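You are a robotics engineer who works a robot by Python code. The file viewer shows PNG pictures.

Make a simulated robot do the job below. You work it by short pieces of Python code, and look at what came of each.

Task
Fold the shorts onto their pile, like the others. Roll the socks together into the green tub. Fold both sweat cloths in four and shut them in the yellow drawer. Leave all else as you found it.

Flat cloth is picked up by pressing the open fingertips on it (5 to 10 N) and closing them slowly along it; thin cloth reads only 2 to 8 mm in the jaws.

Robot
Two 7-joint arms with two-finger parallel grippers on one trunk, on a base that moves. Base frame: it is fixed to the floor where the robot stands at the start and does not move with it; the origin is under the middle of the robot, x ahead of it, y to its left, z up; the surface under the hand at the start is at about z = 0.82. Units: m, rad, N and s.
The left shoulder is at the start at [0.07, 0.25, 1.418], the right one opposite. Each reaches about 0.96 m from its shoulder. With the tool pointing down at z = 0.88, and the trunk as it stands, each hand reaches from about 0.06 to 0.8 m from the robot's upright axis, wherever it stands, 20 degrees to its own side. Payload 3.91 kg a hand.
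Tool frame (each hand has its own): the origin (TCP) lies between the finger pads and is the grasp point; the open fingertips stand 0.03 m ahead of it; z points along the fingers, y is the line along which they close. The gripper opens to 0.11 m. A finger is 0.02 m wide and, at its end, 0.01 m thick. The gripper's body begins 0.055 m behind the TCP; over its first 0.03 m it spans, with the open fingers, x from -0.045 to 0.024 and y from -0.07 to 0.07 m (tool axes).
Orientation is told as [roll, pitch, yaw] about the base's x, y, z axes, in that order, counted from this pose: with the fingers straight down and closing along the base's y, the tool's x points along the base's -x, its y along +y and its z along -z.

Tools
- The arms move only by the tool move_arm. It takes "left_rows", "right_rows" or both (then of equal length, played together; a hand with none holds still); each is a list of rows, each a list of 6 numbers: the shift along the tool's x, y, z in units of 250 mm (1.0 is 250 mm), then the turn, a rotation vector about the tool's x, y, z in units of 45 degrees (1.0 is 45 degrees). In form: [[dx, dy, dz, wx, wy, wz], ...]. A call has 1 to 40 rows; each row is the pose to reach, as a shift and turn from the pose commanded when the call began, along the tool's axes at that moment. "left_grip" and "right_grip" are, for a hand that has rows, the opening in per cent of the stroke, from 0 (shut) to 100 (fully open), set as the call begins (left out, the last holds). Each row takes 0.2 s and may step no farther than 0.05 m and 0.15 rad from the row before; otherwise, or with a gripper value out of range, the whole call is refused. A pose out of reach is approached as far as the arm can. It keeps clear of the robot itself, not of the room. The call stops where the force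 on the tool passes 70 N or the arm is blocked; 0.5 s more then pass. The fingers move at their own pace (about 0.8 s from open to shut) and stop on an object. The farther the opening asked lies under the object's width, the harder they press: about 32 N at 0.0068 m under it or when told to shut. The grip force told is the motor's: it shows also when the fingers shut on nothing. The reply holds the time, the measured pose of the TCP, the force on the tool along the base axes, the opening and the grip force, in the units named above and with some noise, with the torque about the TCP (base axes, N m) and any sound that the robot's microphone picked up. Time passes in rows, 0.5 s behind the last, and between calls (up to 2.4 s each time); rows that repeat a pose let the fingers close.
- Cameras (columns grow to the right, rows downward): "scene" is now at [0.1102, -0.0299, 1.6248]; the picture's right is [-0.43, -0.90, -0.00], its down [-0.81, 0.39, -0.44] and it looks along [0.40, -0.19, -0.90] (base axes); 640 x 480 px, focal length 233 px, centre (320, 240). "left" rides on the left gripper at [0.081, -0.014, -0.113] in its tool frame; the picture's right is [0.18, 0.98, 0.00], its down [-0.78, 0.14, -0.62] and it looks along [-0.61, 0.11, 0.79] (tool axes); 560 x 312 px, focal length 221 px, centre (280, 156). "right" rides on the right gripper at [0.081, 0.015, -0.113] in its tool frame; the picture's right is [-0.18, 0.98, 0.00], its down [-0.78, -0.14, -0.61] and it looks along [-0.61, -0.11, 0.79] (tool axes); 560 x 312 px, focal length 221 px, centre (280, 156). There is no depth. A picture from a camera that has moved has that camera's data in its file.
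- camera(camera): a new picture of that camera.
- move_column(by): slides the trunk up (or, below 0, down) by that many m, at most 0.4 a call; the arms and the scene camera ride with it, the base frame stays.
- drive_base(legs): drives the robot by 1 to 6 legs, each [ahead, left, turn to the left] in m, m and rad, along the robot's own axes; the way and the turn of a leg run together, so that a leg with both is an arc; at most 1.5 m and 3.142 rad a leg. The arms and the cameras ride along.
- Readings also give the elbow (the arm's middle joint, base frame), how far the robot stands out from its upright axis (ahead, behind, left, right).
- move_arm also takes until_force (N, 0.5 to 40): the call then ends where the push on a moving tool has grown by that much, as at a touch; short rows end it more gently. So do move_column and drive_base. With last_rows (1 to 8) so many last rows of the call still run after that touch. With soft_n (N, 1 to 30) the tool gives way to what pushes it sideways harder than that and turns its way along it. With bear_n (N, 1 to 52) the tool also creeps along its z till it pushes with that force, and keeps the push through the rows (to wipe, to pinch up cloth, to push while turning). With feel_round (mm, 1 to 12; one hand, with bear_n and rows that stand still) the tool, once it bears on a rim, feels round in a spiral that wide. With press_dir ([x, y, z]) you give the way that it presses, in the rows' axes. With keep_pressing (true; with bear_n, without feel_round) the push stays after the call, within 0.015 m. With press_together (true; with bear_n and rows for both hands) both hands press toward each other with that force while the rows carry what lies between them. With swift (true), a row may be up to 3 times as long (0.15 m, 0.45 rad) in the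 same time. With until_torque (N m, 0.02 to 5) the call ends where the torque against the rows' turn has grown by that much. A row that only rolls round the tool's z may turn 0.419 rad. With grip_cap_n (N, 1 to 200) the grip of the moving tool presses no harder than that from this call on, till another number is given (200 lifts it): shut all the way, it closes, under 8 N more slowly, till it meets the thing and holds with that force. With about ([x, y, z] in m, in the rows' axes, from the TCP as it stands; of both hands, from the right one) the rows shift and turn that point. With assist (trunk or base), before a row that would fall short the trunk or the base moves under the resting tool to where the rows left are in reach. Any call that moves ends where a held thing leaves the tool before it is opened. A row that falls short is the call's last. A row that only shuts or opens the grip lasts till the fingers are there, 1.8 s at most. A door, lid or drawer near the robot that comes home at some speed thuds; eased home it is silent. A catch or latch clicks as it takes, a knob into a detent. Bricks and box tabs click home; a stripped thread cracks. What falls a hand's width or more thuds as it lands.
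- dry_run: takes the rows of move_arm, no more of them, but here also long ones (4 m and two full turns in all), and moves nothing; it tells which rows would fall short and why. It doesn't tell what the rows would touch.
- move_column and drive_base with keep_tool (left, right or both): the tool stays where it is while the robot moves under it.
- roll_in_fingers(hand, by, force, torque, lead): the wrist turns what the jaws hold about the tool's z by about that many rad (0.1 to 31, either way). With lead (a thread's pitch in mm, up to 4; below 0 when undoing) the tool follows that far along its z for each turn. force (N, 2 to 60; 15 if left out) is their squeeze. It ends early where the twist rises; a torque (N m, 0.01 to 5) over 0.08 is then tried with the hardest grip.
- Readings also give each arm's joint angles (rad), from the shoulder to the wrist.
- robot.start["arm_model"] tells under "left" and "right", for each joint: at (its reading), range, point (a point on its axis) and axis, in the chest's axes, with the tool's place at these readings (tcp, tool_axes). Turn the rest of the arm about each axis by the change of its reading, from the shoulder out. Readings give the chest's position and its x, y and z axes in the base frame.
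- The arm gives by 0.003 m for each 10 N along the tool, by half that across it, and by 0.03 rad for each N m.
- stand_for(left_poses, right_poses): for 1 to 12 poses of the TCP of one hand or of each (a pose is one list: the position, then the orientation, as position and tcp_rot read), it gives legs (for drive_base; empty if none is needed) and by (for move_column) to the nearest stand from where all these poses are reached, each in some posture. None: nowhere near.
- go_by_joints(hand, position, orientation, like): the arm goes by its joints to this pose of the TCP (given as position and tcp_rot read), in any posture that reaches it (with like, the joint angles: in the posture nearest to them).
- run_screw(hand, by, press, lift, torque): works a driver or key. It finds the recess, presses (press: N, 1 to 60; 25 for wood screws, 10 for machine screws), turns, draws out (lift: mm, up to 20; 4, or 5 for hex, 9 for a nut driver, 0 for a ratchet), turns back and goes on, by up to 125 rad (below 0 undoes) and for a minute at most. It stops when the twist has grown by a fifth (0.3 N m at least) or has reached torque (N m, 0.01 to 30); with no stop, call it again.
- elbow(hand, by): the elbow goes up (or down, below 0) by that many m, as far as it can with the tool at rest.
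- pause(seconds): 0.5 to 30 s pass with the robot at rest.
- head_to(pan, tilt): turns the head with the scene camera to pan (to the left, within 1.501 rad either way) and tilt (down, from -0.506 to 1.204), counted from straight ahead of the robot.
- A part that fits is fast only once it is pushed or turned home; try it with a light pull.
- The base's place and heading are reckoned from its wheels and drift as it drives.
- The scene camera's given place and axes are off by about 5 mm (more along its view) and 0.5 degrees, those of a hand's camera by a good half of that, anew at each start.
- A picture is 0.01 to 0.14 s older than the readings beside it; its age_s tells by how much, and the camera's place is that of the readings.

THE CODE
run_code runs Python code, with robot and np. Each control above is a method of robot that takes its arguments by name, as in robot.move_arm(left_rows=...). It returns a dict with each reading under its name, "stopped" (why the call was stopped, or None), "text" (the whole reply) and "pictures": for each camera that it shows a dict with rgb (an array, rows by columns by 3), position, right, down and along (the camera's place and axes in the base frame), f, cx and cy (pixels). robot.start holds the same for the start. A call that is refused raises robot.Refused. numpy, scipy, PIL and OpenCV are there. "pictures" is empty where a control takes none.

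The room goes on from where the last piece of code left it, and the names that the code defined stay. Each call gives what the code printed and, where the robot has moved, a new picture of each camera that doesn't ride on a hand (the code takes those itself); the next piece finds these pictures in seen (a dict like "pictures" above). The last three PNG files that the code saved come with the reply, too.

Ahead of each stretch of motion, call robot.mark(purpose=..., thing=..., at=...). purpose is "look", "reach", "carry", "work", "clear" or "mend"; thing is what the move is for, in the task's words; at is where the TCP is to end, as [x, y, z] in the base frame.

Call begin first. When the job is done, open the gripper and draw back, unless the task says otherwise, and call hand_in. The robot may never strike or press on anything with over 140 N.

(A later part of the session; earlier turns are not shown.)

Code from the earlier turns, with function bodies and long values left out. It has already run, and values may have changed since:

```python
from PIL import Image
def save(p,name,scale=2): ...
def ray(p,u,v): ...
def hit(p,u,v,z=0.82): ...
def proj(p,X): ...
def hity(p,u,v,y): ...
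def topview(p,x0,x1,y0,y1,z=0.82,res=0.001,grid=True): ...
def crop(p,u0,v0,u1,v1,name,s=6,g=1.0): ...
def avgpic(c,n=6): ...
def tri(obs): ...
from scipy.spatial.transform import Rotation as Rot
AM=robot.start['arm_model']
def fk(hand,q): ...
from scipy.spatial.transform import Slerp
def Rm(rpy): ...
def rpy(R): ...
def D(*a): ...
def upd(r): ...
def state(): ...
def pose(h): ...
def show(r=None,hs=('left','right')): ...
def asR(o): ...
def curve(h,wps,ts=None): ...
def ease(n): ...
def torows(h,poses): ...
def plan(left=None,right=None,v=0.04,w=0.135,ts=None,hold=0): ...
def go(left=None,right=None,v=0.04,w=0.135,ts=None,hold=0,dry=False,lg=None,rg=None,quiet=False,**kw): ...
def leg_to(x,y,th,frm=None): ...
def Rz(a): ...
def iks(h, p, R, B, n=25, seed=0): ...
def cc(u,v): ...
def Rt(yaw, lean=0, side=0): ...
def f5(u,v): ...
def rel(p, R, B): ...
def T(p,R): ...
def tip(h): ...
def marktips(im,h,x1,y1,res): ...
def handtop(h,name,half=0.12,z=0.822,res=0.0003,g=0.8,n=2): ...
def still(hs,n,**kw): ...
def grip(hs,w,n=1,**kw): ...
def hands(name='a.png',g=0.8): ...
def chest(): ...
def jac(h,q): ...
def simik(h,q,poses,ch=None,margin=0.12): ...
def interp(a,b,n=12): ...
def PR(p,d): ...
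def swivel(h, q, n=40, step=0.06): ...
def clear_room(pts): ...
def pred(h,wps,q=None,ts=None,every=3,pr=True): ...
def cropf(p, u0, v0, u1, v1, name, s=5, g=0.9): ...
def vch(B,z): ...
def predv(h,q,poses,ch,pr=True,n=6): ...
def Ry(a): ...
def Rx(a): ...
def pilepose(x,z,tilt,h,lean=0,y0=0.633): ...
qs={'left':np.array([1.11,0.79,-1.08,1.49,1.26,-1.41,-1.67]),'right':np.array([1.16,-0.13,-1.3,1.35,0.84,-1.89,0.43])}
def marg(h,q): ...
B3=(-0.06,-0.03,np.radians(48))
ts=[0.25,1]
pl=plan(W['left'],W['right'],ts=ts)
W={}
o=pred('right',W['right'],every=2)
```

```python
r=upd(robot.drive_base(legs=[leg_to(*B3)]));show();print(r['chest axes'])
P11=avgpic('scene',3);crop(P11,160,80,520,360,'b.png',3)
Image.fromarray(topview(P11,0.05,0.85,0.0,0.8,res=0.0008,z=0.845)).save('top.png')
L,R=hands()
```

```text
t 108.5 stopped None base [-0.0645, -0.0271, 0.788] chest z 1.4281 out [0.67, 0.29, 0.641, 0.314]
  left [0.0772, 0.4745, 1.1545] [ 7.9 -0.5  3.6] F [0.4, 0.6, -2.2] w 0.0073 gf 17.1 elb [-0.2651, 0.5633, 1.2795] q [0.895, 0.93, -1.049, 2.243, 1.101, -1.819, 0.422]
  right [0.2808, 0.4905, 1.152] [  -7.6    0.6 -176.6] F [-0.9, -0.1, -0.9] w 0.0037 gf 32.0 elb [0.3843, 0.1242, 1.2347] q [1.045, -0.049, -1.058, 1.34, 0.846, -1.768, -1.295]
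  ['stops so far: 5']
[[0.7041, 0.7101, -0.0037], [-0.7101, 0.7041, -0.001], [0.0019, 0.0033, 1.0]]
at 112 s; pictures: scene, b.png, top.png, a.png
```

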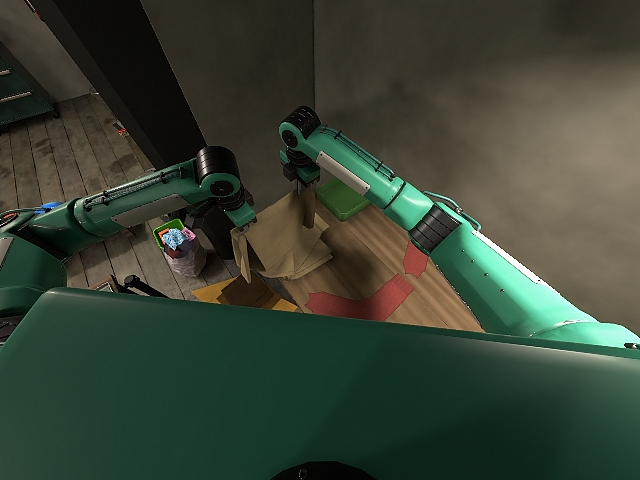

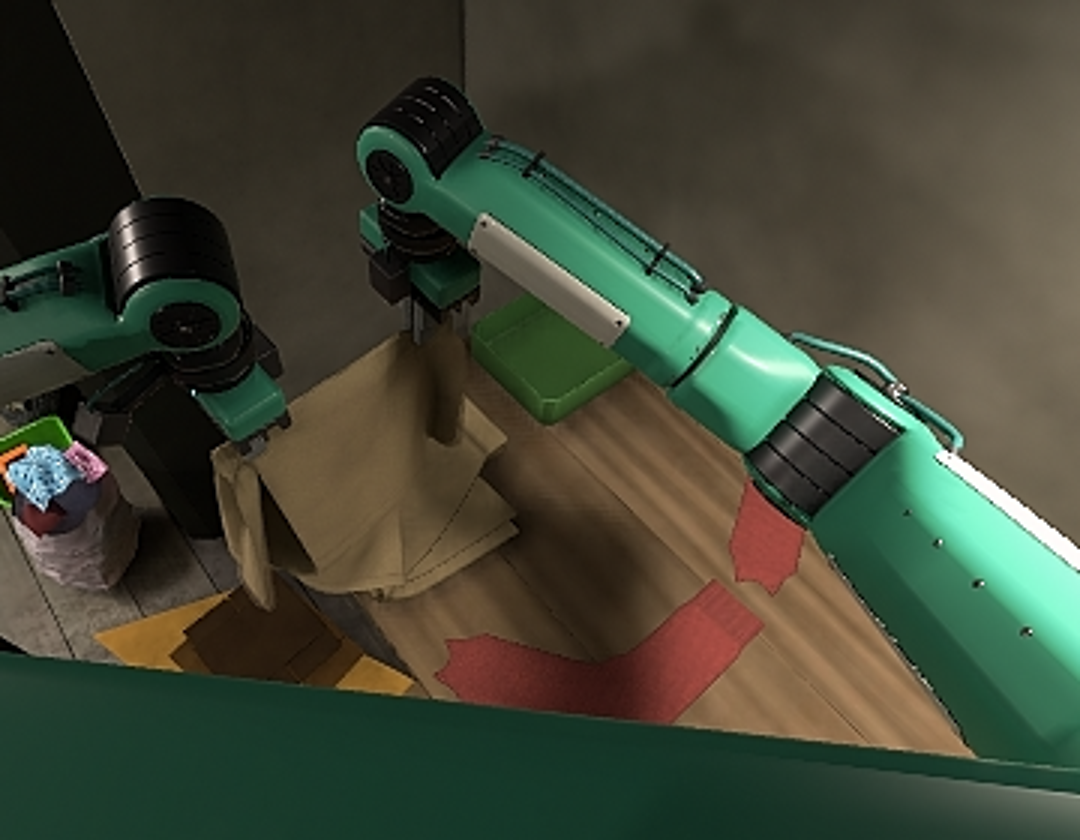

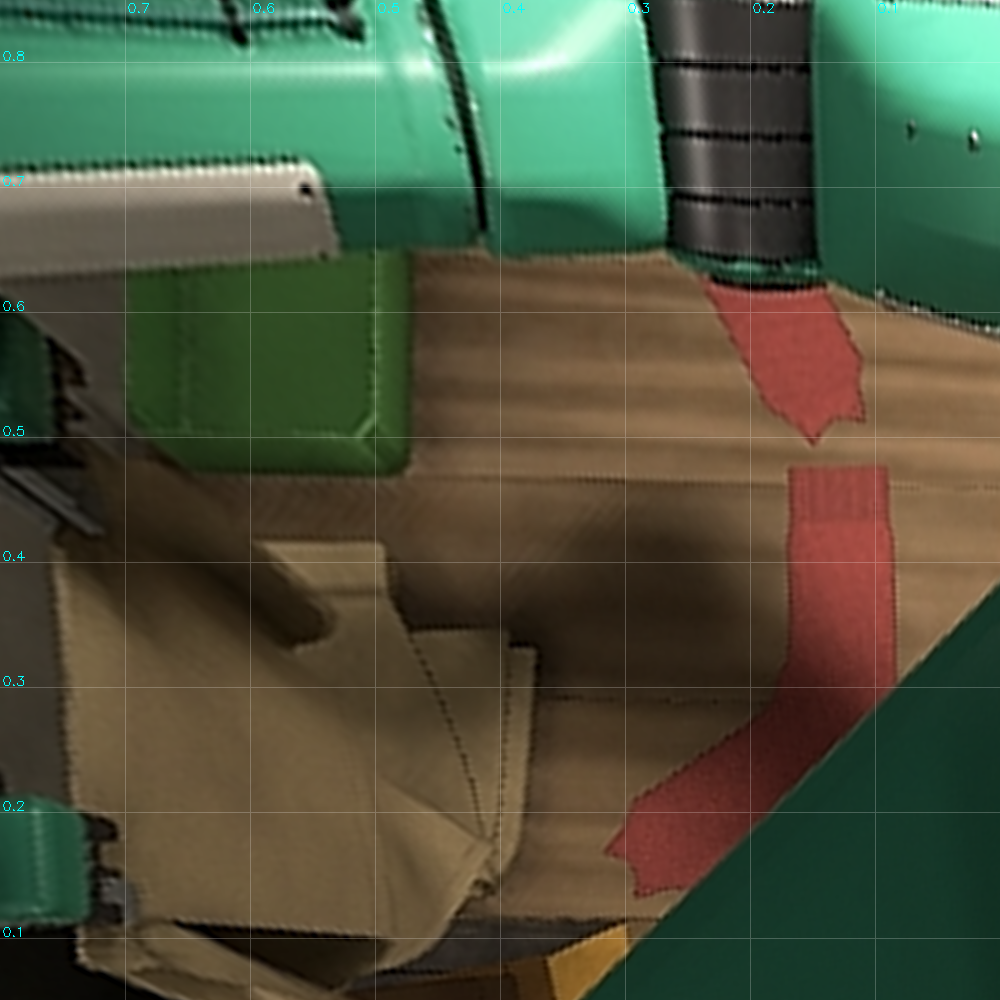

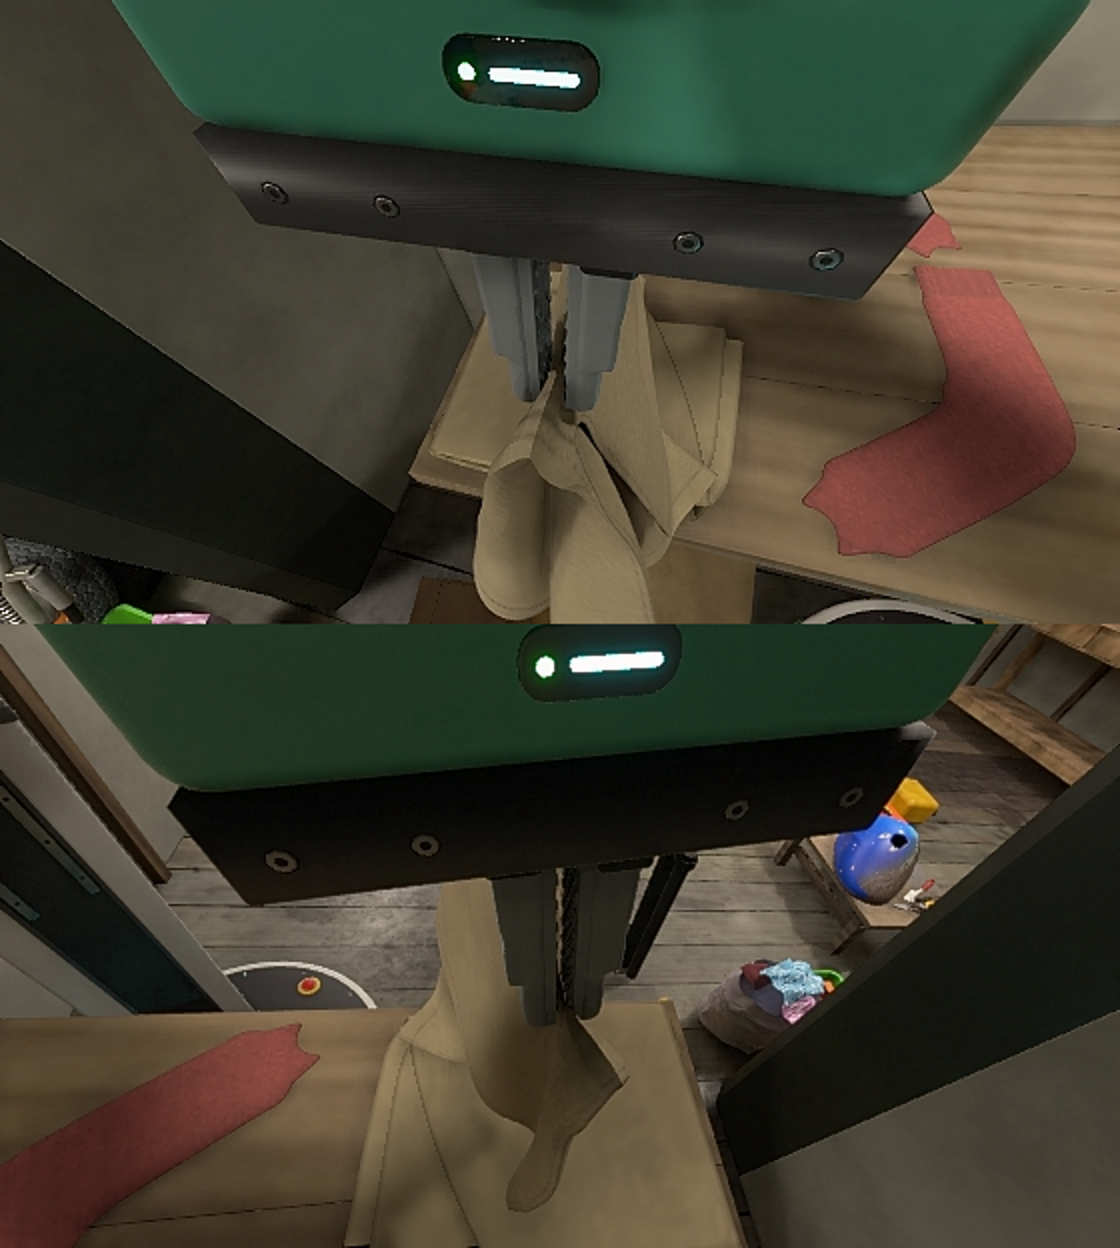

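```python
L12=avgpic('left',4);R12=avgpic('right',4);P12=avgpic('scene',6)
cropf(L12,200,130,400,312,'a.png',5,0.75);cropf(R12,170,120,350,312,'b.png',5,0.75);crop(P12,220,175,345,295,'c.png',8,0.75)
```

```text
at 112 s; pictures: a.png, b.png, c.png
```

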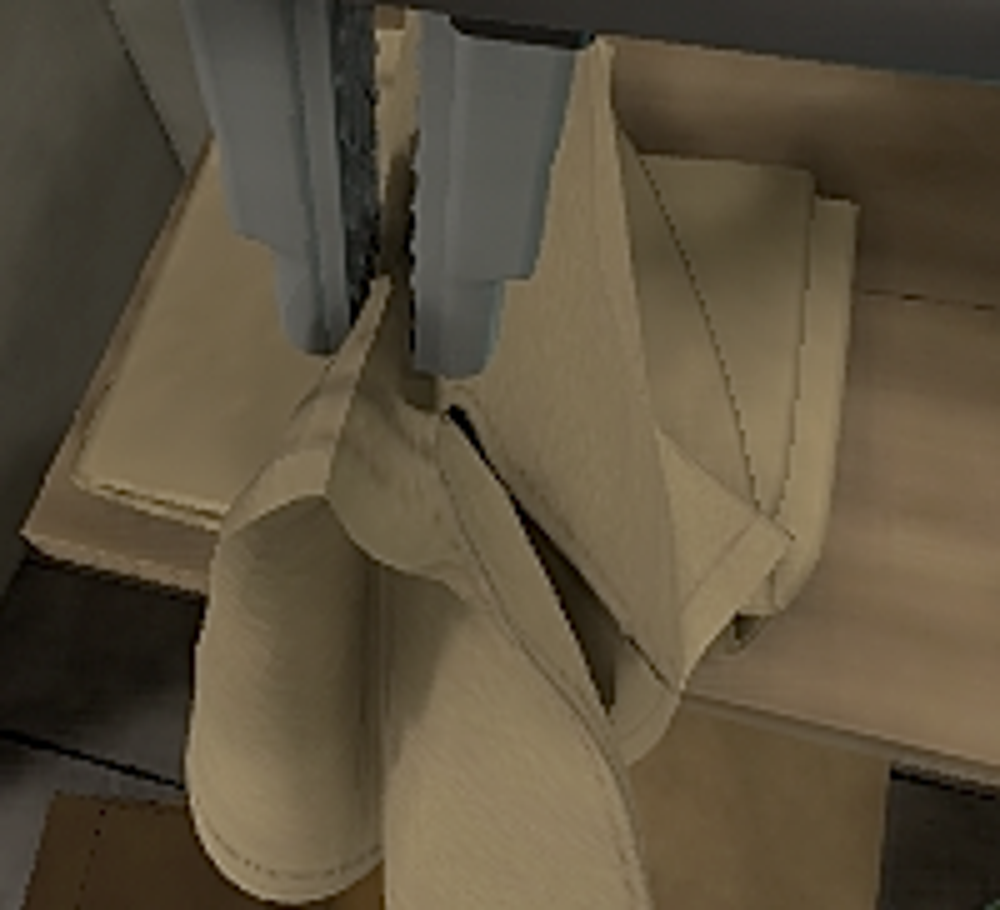

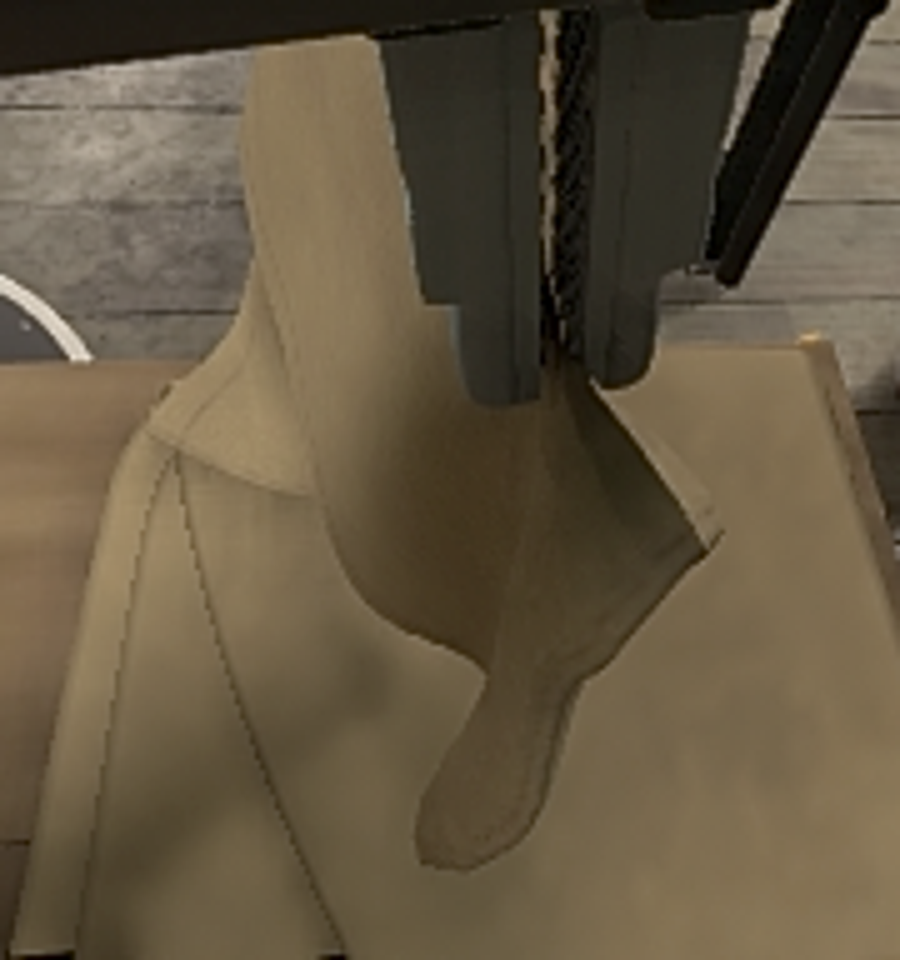

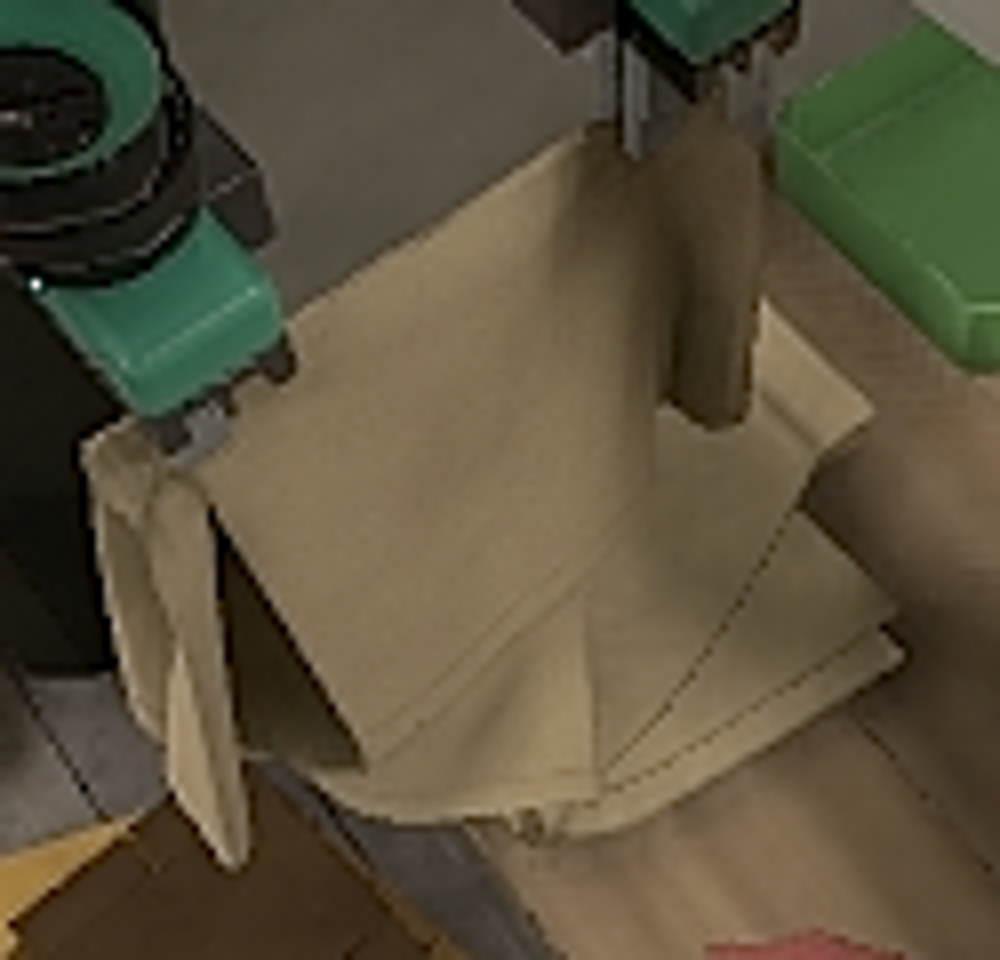

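```python
robot.mark(purpose="mend",thing="the shorts, back to the free table for a new grip",at=[0.24,-0.03,0.87])
r=upd(robot.move_column(by=0.07))
B4=(-0.09,-0.005,np.radians(-33))
r=upd(robot.drive_base(legs=[leg_to(*B4)]));show()
def pair(c,yaw,tilt=0,d=0.2):
    Q=Rz(np.radians(yaw)); c=np.array(c,float)
    return T(c+Q@[0,d/2,0],Q@Ry(-tilt)@Rt(-90)),T(c-Q@[0,d/2,0],Q@Ry(-tilt)@Rt(90))
P=avgpic('scene',3);crop(P,180,100,460,340,'b.png',4)
```

```text
t 117.7 stopped None base [-0.0889, -0.0036, -0.606] chest z 1.4983 out [0.67, 0.29, 0.64, 0.319]
  left [0.4282, -0.0581, 1.2246] [  8.   -0.6 -75.9] F [-0.3, -0.1, -2.3] w 0.0069 gf 16.2 elb [0.4519, 0.3042, 1.3526] q [0.89, 0.946, -1.047, 2.262, 1.101, -1.813, 0.431]
  right [0.4802, -0.2511, 1.2221] [ -7.7   0.6 103.7] F [0.1, -0.6, -1.2] w 0.0037 gf 31.9 elb [0.1393, -0.418, 1.3047] q [1.045, -0.051, -1.063, 1.356, 0.845, -1.777, -1.281]
  ['stops so far: 5']
at 120 s; pictures: scene, b.png
```

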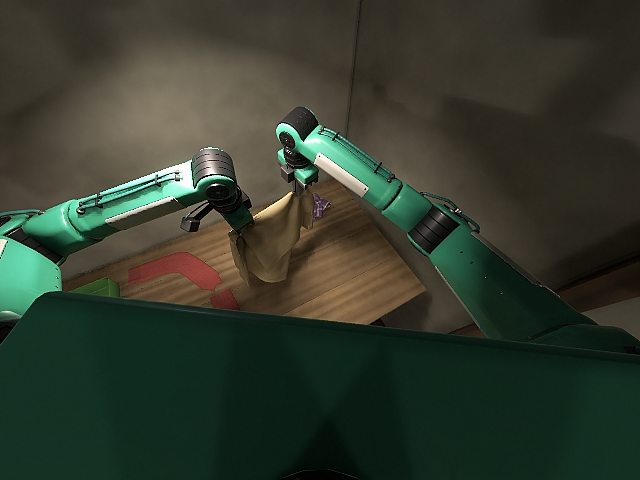

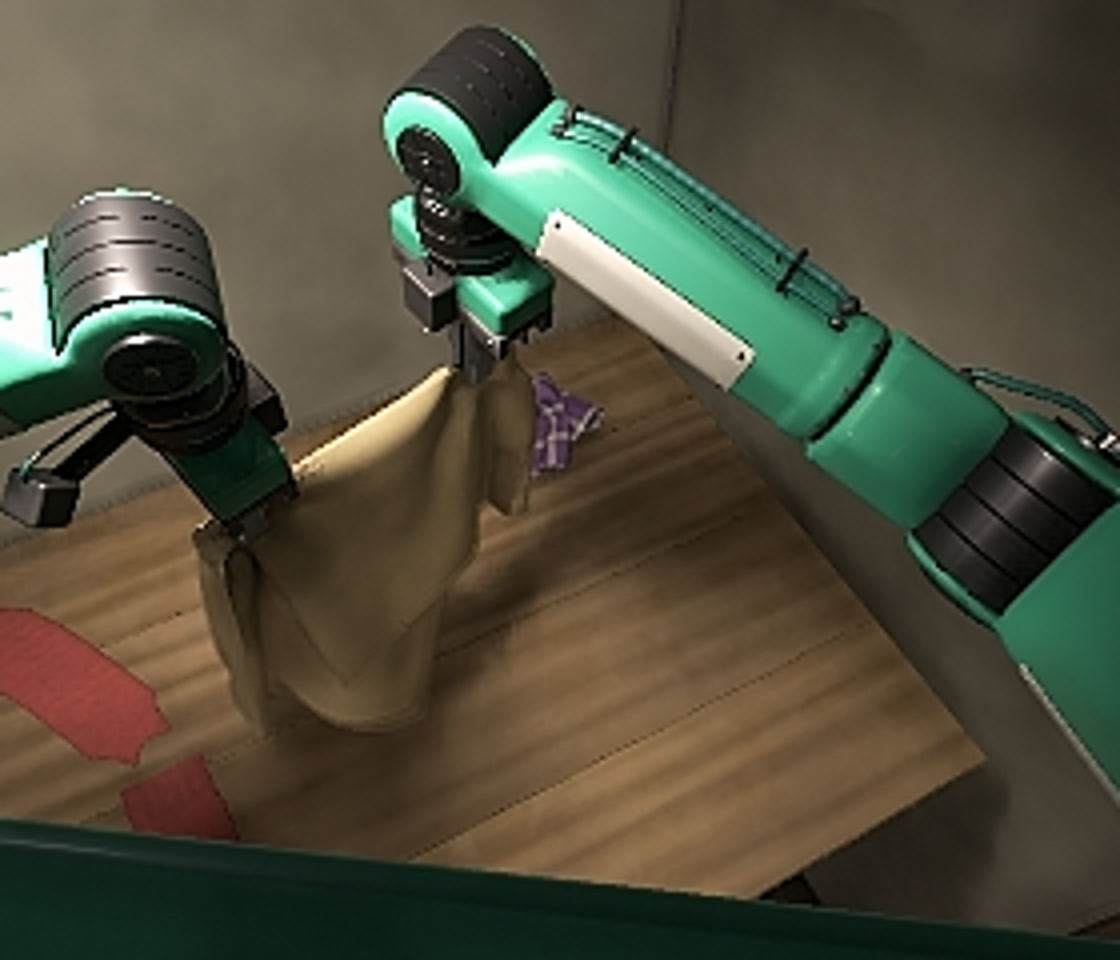

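```python
ws=[pair((0.49,-0.23,1.135),14,8),pair((0.43,-0.17,1.03),10,10),pair((0.34,-0.14,0.93),5,18),pair((0.25,-0.135,0.848),0,25)]
wl=[w[0] for w in ws];wr=[w[1] for w in ws];ts=[0.2,0.47,0.74,1]
o=pred('right',wr,ts=ts,every=3);o2=pred('left',wl,ts=ts,every=5)
r=go(wl,wr,ts=ts,dry=True)
if 'every row' in r['text'] and min(clear_room(a[1]) for a in o)>0.02:
    go(wl,wr,ts=ts,v=0.03)
    P=avgpic('scene',3)
    Image.fromarray(topview(P,0.05,0.85,-0.65,0.2,res=0.0008,z=0.828)).save('top.png')
    L,R=hands()
```

```text
right [ 0.489 -0.271  1.214] q [ 1.05 -0.04 -1.06  1.3   0.85 -1.74 -1.33] elb [ 0.14 -0.43  1.31] gap 0.126 err 0.000 0.000
   right [ 0.509 -0.327  1.157] q [ 1.03 -0.   -1.06  1.14  0.84 -1.59 -1.48] elb [ 0.13 -0.44  1.3 ] gap 0.117 err 0.000 0.000
   right [ 0.46  -0.281  1.082] q [ 0.86  0.04 -1.13  1.3   0.73 -1.52 -1.32] elb [ 0.09 -0.43  1.24] gap 0.124 err 0.000 0.000
   right [ 0.394 -0.251  1.008] q [ 0.68  0.14 -1.2   1.47  0.57 -1.39 -1.17] elb [ 0.02 -0.43  1.19] gap 0.104 err 0.000 0.000
   right [ 0.318 -0.239  0.939] q [ 0.49  0.27 -1.26  1.6   0.37 -1.22 -1.03] elb [-0.06 -0.44  1.16] gap 0.080 err 0.000 0.000
   right [ 0.247 -0.235  0.883] q [ 0.33  0.37 -1.29  1.64  0.15 -1.05 -0.89] elb [-0.13 -0.43  1.14] gap 0.083 err 0.000 0.000
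   right [ 0.237 -0.235  0.875] q [ 0.3   0.38 -1.29  1.64  0.12 -1.02 -0.87] elb [-0.14 -0.43  1.14] gap 0.084 err 0.000 0.000
   left [ 0.438 -0.078  1.216] q [ 0.9   0.88 -1.07  2.19  1.08 -1.82  0.42] elb [0.47 0.28 1.34] gap 0.497 err 0.000 0.000
   left [ 0.439 -0.104  1.107] q [ 0.8   0.8  -1.2   2.02  0.85 -1.65  0.35] elb [0.45 0.26 1.3 ] gap 0.470 err 0.000 0.000
   left [ 0.346 -0.046  0.984] q [ 0.55  0.8  -1.42  2.07  0.41 -1.51  0.48] elb [0.4  0.29 1.25] gap 0.529 err 0.000 0.000
   left [ 0.246 -0.035  0.883] q [ 0.37  0.62 -1.62  1.89 -0.01 -1.5   0.61] elb [0.34 0.27 1.18] gap 0.544 err 0.000 0.000
   left [ 0.237 -0.035  0.875] q [ 0.36  0.6  -1.63  1.87 -0.04 -1.51  0.62] elb [0.33 0.26 1.18] gap 0.545 err 0.000 0.000
17 rows: every row is in reach
t 128.8 stopped None base [-0.0889, -0.0037, -0.606] chest z 1.4989 out [0.438, 0.29, 0.528, 0.46]
  left [0.2361, -0.0369, 0.8767] [ 24.9  -0.1 -90.1] F [0.4, -0.7, 0.1] w 0.0068 gf 15.5 elb [0.328, 0.2726, 1.1794] q [0.347, 0.614, -1.621, 1.876, -0.042, -1.497, 0.616]
  right [0.2388, -0.24, 0.8747] [-24.9   0.1  90. ] F [0.0, -0.3, 0.9] w 0.0037 gf 32.2 elb [-0.1514, -0.4211, 1.1371] q [0.3, 0.377, -1.274, 1.637, 0.119, -1.031, -0.881]
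  ["left joints allow a turn about the tool's z of: [4.363, -3.491]", "right joints allow a turn about the tool's z of: [2.443, -3.316]", 'stops so far: 5']
at 129 s; pictures: scene, top.png, a.png
```

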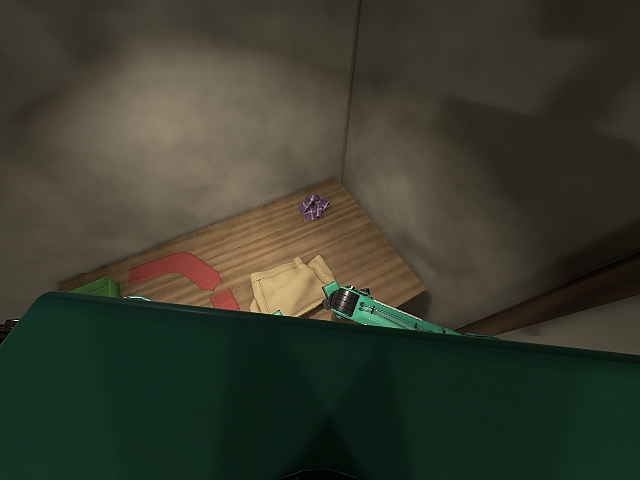

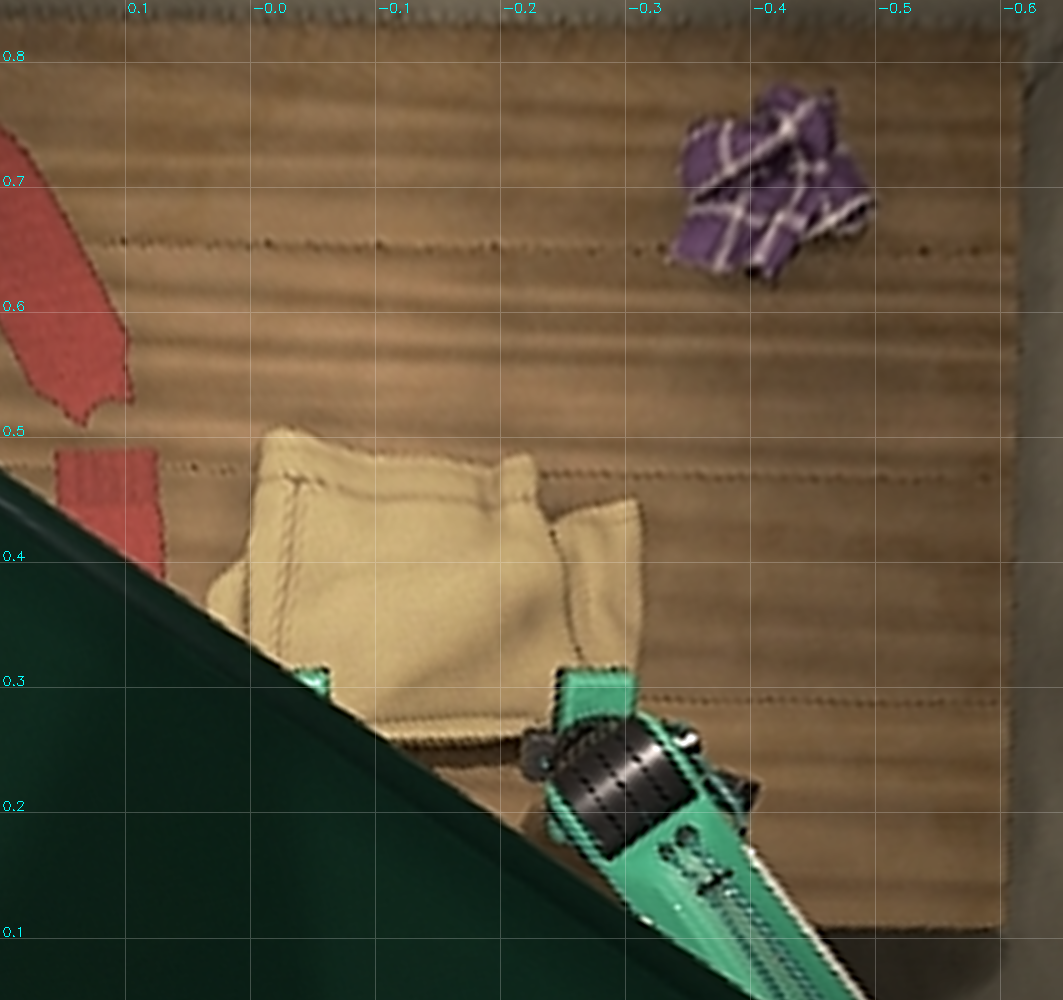

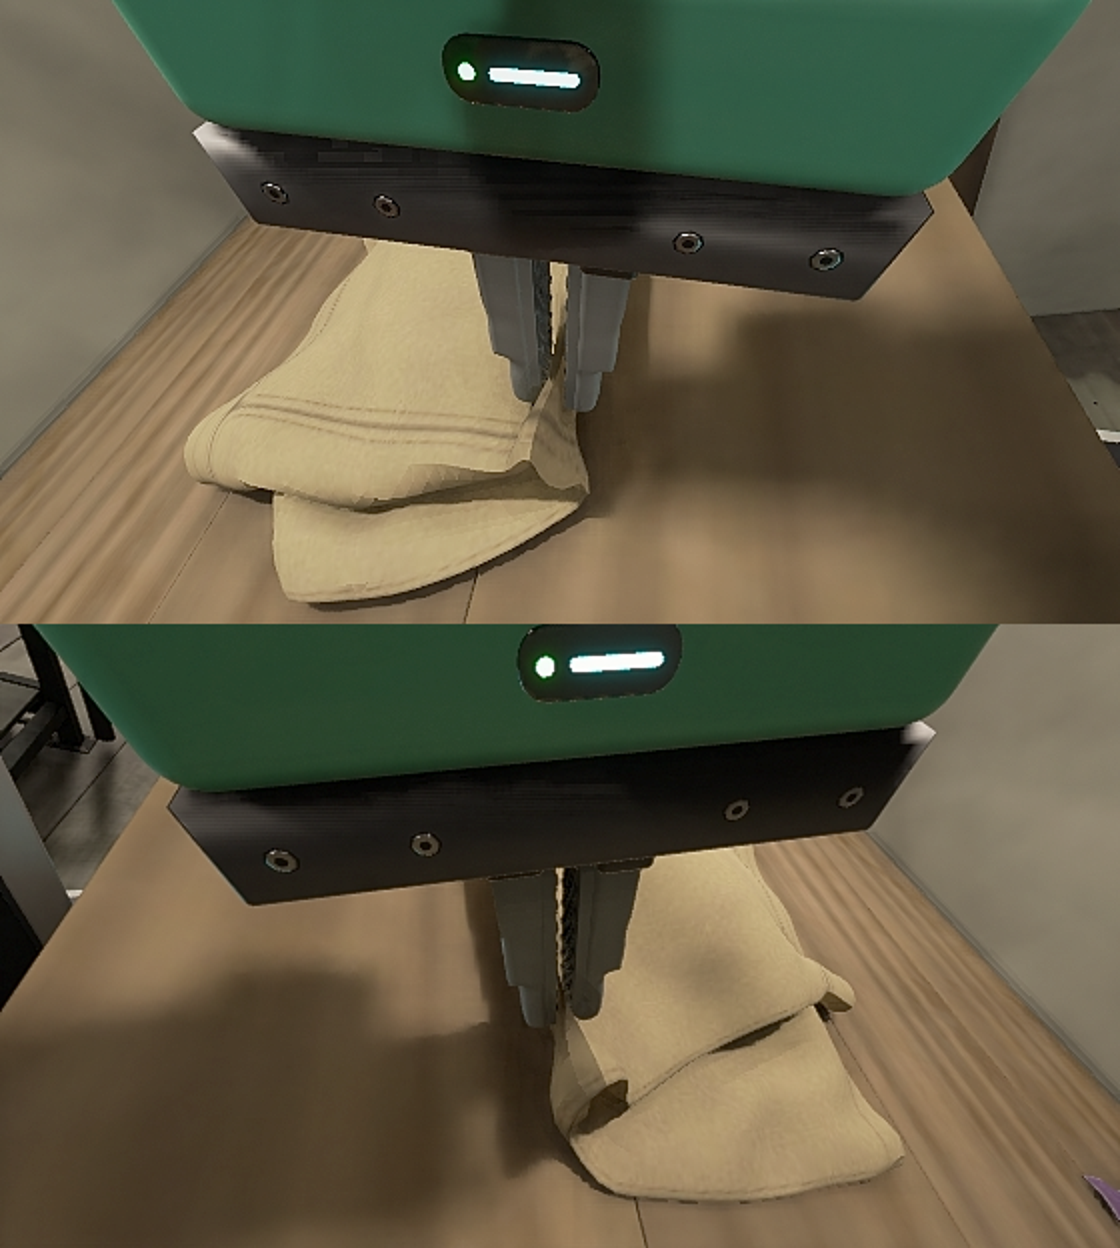

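```python
robot.mark(purpose="mend",thing="the shorts' slipped half",at=[0.465,-0.2,0.9])
r=grip(('left','right'),0.03,n=2)
wl=[T((0.235,-0.035,0.885),Ry(-25)@Rt(-90)),T((0.33,-0.1,0.99),Rt(-50,5)),T((0.455,-0.195,1.0),Rt(-10,5))]
wr=[T((0.235,-0.24,0.885),Ry(-25)@Rt(90)),T((0.25,-0.32,0.99),Ry(-18)@Rt(60)),T((0.29,-0.37,1.03),Ry(-12)@Rt(25))]
ts=[0.15,0.6,1]
o=pred('right',wr,ts=ts,every=3)
```

```text
   right [ 0.232 -0.24   0.886] q [ 0.3   0.4  -1.27  1.68  0.13 -1.05 -0.88] elb [-0.15 -0.44  1.14] gap 0.081 err 0.000 0.000
   right [ 0.225 -0.256  0.951] q [ 0.29  0.44 -1.18  1.87  0.2  -1.24 -0.78] elb [-0.16 -0.45  1.15] gap 0.069 err 0.000 0.000
   right [ 0.238 -0.313  1.011] q [ 0.33  0.47 -1.    1.95  0.38 -1.42 -0.64] elb [-0.16 -0.47  1.16] gap 0.051 err 0.000 0.000
   right [ 0.26  -0.349  1.045] q [ 0.35  0.41 -0.84  1.92  0.45 -1.58 -0.4 ] elb [-0.13 -0.46  1.15] gap 0.060 err 0.000 0.000
   right [ 0.284 -0.37   1.059] q [ 0.38  0.33 -0.74  1.85  0.47 -1.68 -0.22] elb [-0.11 -0.44  1.15] gap 0.075 err 0.000 0.000
at 130 s; pictures: scene
```

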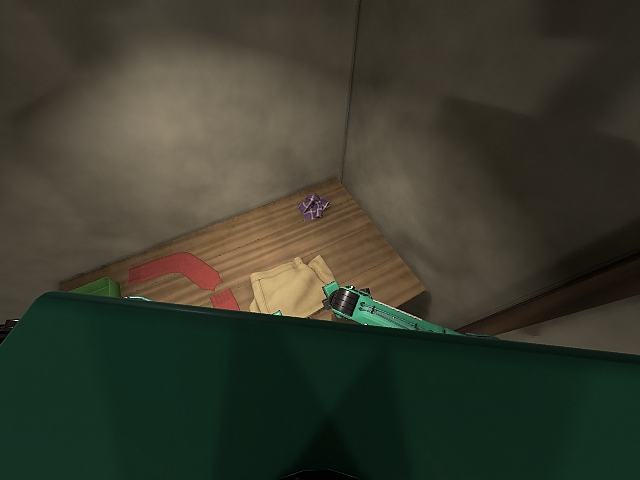

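```python
r=upd(robot.elbow(hand='right',by=-0.03));show(r,('right',))
wr=[T((0.235,-0.24,0.885),Ry(-25)@Rt(90)),T((0.28,-0.32,0.99),Ry(-18)@Rt(75)),T((0.33,-0.38,1.02),Ry(-12)@Rt(60))]
o=pred('right',wr,ts=ts,every=4)
if min(clear_room(a[1]) for a in o)>0.05:
    go(wl,wr,ts=ts,lg=0.04,rg=0.04)
    r=upd(robot.move_column(by=-0.12));show()
    P=avgpic('scene',4)
    Image.fromarray(topview(P,0.05,0.85,-0.65,0.2,res=0.0008,z=0.83)).save('top.png')
    L,R=hands()
    handtop('left','b.png',half=0.16,z=0.83,res=0.0004);
```

```text
t 130.7 stopped None base [-0.0889, -0.0037, -0.606] chest z 1.4989 out [0.438, 0.29, 0.528, 0.432]
  right [0.2388, -0.2393, 0.8756] [-24.8  -0.1  90.1] F [0.0, -0.3, -0.2] w 0.0298 gf 0.0 elb [-0.186, -0.3601, 1.1137] q [0.103, 0.29, -0.998, 1.639, 0.061, -1.052, -1.141]
  ['stops so far: 5']
   right [ 0.231 -0.239  0.888] q [ 0.09  0.31 -0.99  1.69  0.07 -1.08 -1.14] elb [-0.19 -0.37  1.11] gap 0.152 err 0.000 0.000
   right [ 0.252 -0.292  0.995] q [ 0.18  0.32 -0.85  1.89  0.24 -1.42 -1.09] elb [-0.17 -0.39  1.12] gap 0.123 err 0.000 0.000
   right [ 0.306 -0.363  1.045] q [ 0.34  0.24 -0.68  1.78  0.37 -1.64 -0.99] elb [-0.09 -0.41  1.13] gap 0.109 err 0.000 0.000
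   right [ 0.324 -0.38   1.049] q [ 0.39  0.2  -0.65  1.7   0.39 -1.67 -0.96] elb [-0.07 -0.41  1.14] gap 0.109 err 0.000 0.000
t 134.3 stopped None base [-0.0889, -0.0036, -0.606] chest z 1.4976 out [0.598, 0.29, 0.496, 0.4]
  left [0.4531, -0.1952, 1.0301] [  0.5  -5.2 -10. ] F [0.0, 0.5, -0.6] w 0.0398 gf 0.0 elb [0.3739, 0.1826, 1.1974] q [0.56, 0.466, -0.901, 1.676, 0.627, -1.655, 1.269]
  right [0.3206, -0.3806, 1.0517] [-10.6  -6.1  60.6] F [0.3, 0.6, -0.3] w 0.04 gf 0.0 elb [-0.0777, -0.4002, 1.1387] q [0.382, 0.208, -0.648, 1.728, 0.379, -1.682, -0.949]
  ["left joints allow a turn about the tool's z of: [4.712, -2.443]", "right joints allow a turn about the tool's z of: [1.571, -2.618]", 'stops so far: 5']
t 136.3 stopped None base [-0.0889, -0.0037, -0.606] chest z 1.3787 out [0.597, 0.29, 0.497, 0.4]
  left [0.4526, -0.1935, 0.9122] [  0.3  -5.2 -10. ] F [0.2, 0.4, 0.1] w 0.0398 gf 0.0 elb [0.3739, 0.181, 1.0777] q [0.565, 0.469, -0.906, 1.677, 0.632, -1.655, 1.271]
  right [0.3209, -0.3812, 0.9302] [-10.7  -6.1  60.6] F [0.3, -0.6, -0.4] w 0.04 gf 0.1 elb [-0.083, -0.4004, 1.0163] q [0.382, 0.208, -0.648, 1.728, 0.379, -1.681, -0.949]
  ['stops so far: 5']
at 136 s; pictures: scene, top.png, a.png, b.png
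```

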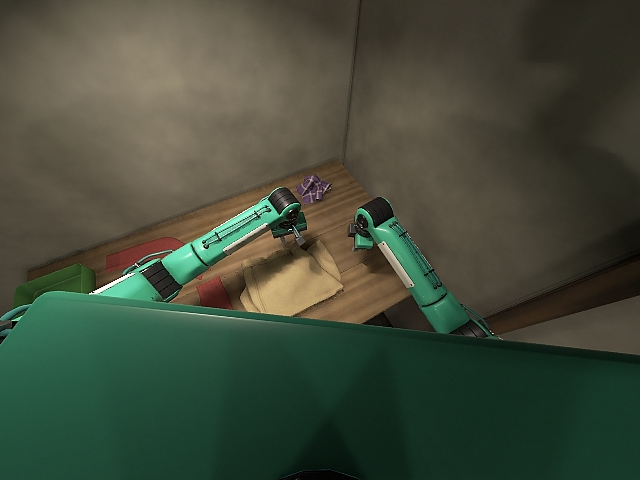

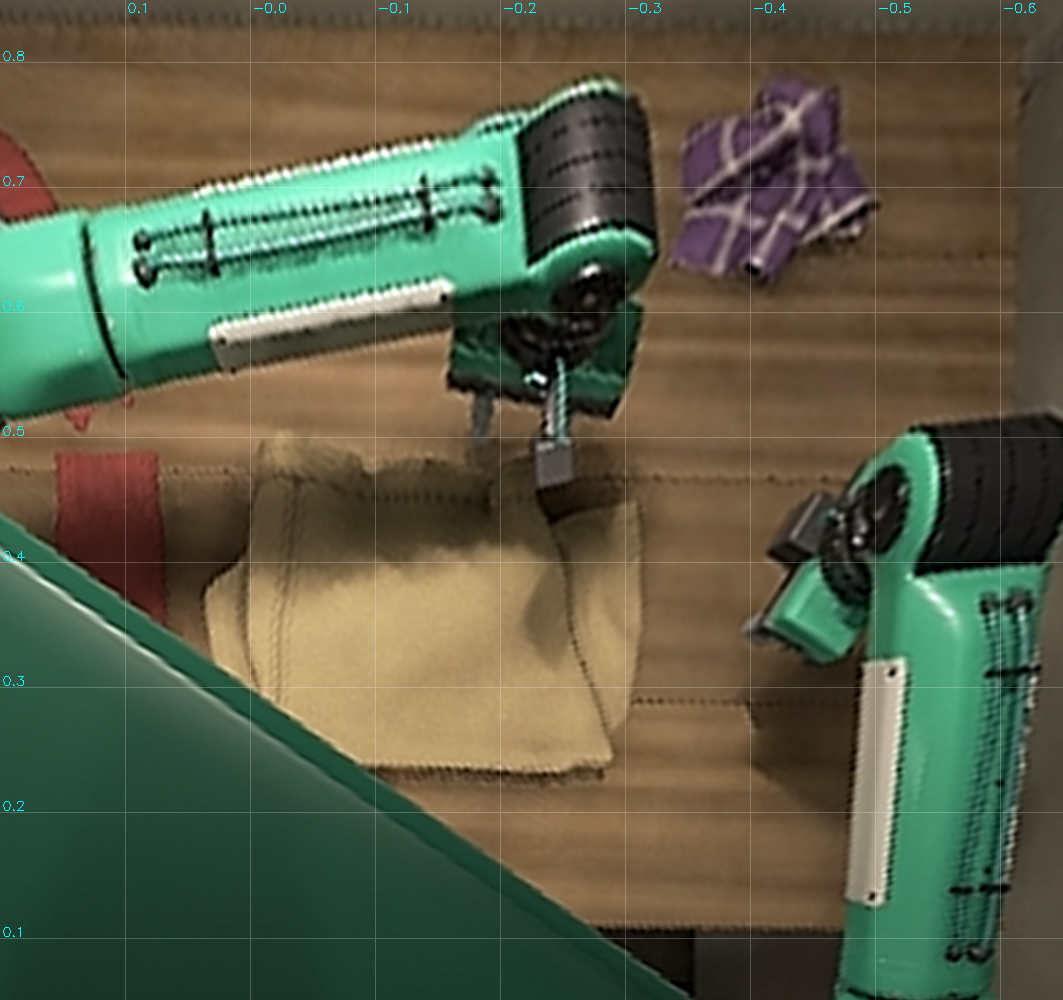

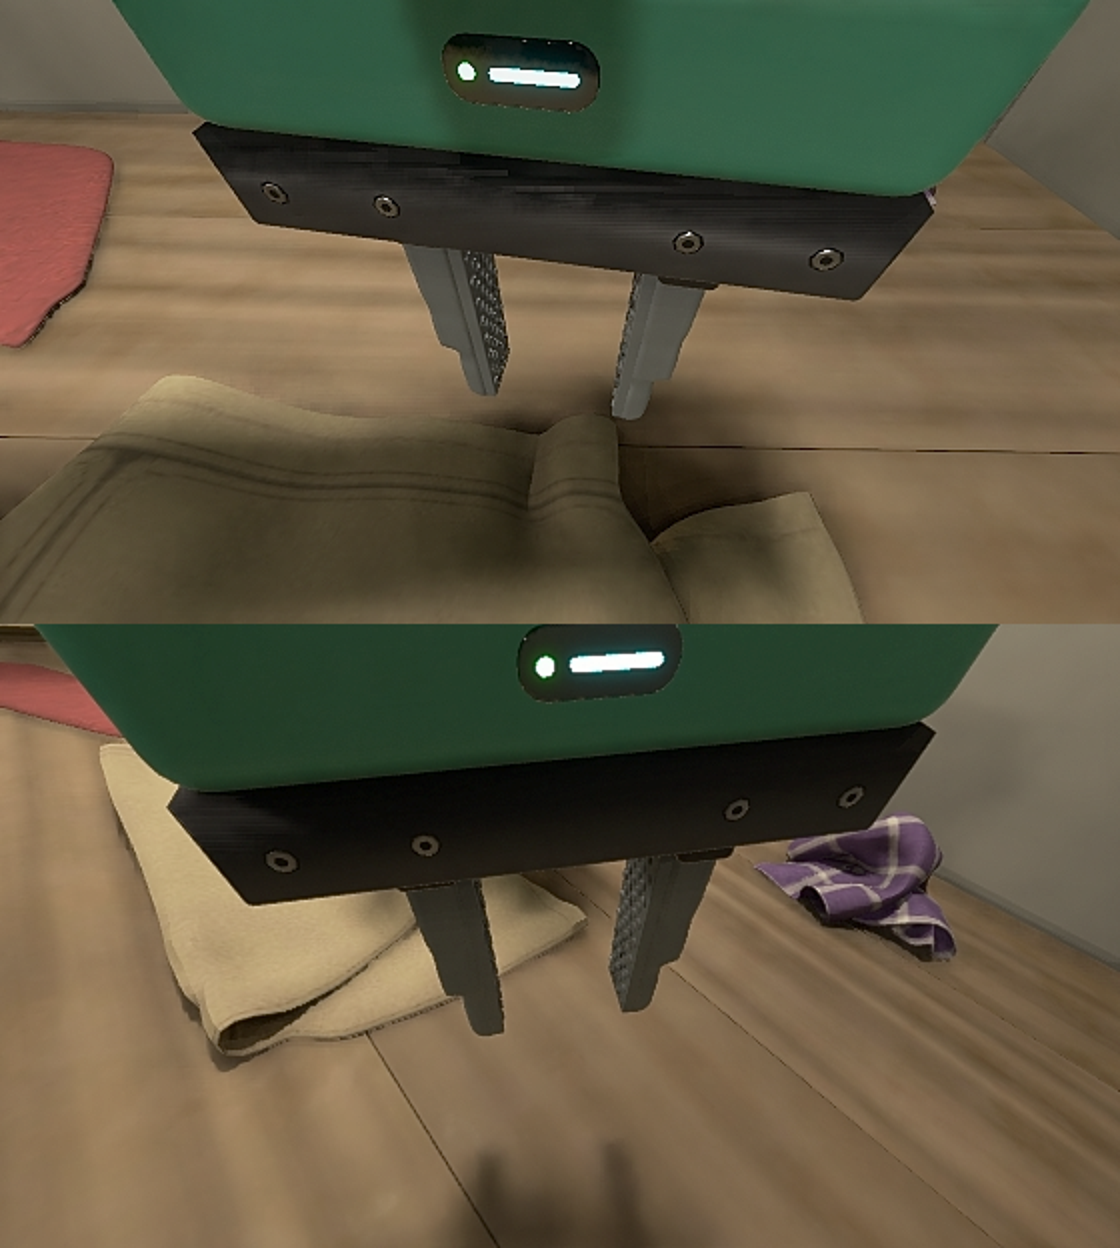

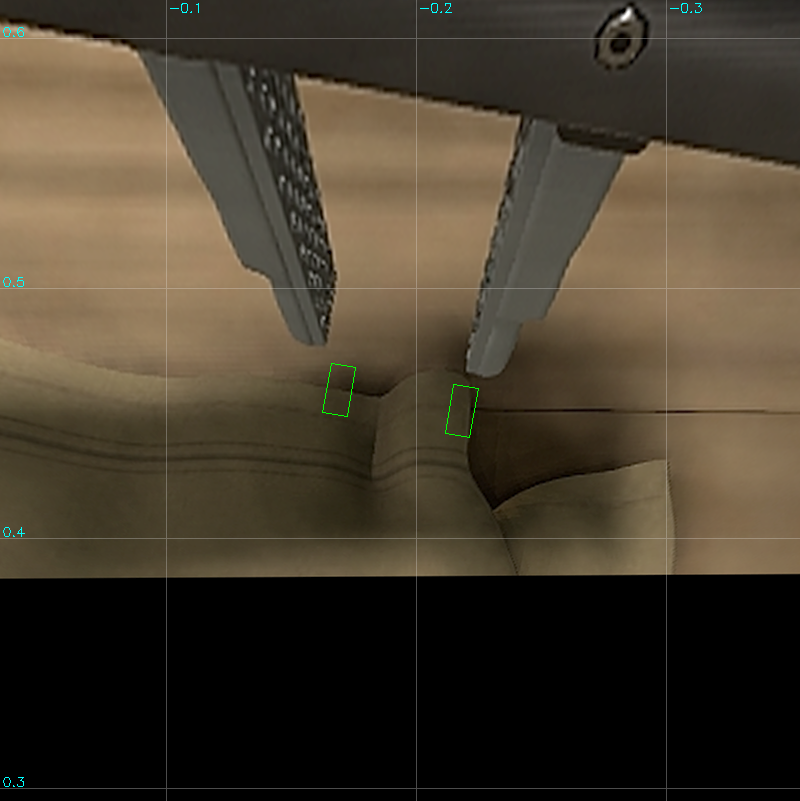

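```python
def pinch(targets,w=None,force=7,z0=0.834,cap=40):
    # targets: {hand:(xy,R)}
    kw={h:[T((t[0][0],t[0][1],z0),t[1])] for h,t in targets.items()}
    if w is not None: kw.update({h[0]+'g':w for h in targets})
    go(**kw,v=0.02,quiet=True)
    hs=tuple(targets)
    r=still(hs,6,bear_n=force); print('pressed',[(tip(h).round(4),r[h+'_wrist_force']) for h in hs])
    r=grip(hs,0,n=6,bear_n=force,grip_cap_n=cap); show(r,hs); return r
pinch({'left':((0.448,-0.196),Rt(-3,5))},w=0.045)
go(left=[T((0.445,-0.185,0.88),Rt(-3,5)),T((0.40,-0.12,0.97),Rt(0,5))],v=0.025)
P=avgpic('scene',4)
Image.fromarray(topview(P,0.05,0.85,-0.65,0.2,res=0.0008,z=0.83)).save('top.png')
L,R=hands()
```

```text
pressed [(array([ 0.4474, -0.1981,  0.8255]), [-1.3, 0.2, 5.6])]
t 140.9 stopped None base [-0.0889, -0.0037, -0.606] chest z 1.3792 out [0.596, 0.29, 0.479, 0.4]
  left [0.4447, -0.1981, 0.8552] [-0.3 -5.2 -2.9] F [0.1, 0.2, 9.1] w 0.006 gf 25.8 elb [0.3512, 0.1758, 1.0585] q [0.497, 0.415, -0.906, 1.566, 0.548, -1.548, 1.354]
  ["left joints allow a turn about the tool's z of: [4.887, -2.269]", 'stops so far: 5']
t 143.3 stopped None base [-0.0889, -0.0037, -0.606] chest z 1.3787 out [0.597, 0.29, 0.557, 0.4]
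  left [0.398, -0.1188, 0.9952] [ 0.1 -4.9 -0.1] F [0.9, 0.0, -0.5] w 0.0058 gf 25.2 elb [0.3859, 0.2484, 1.0995] q [0.518, 0.644, -0.864, 2.08, 0.744, -1.847, 1.607]
  ["left joints allow a turn about the tool's z of: [5.061, -1.571]", 'stops so far: 5']
at 143 s; pictures: scene, top.png, a.png
```

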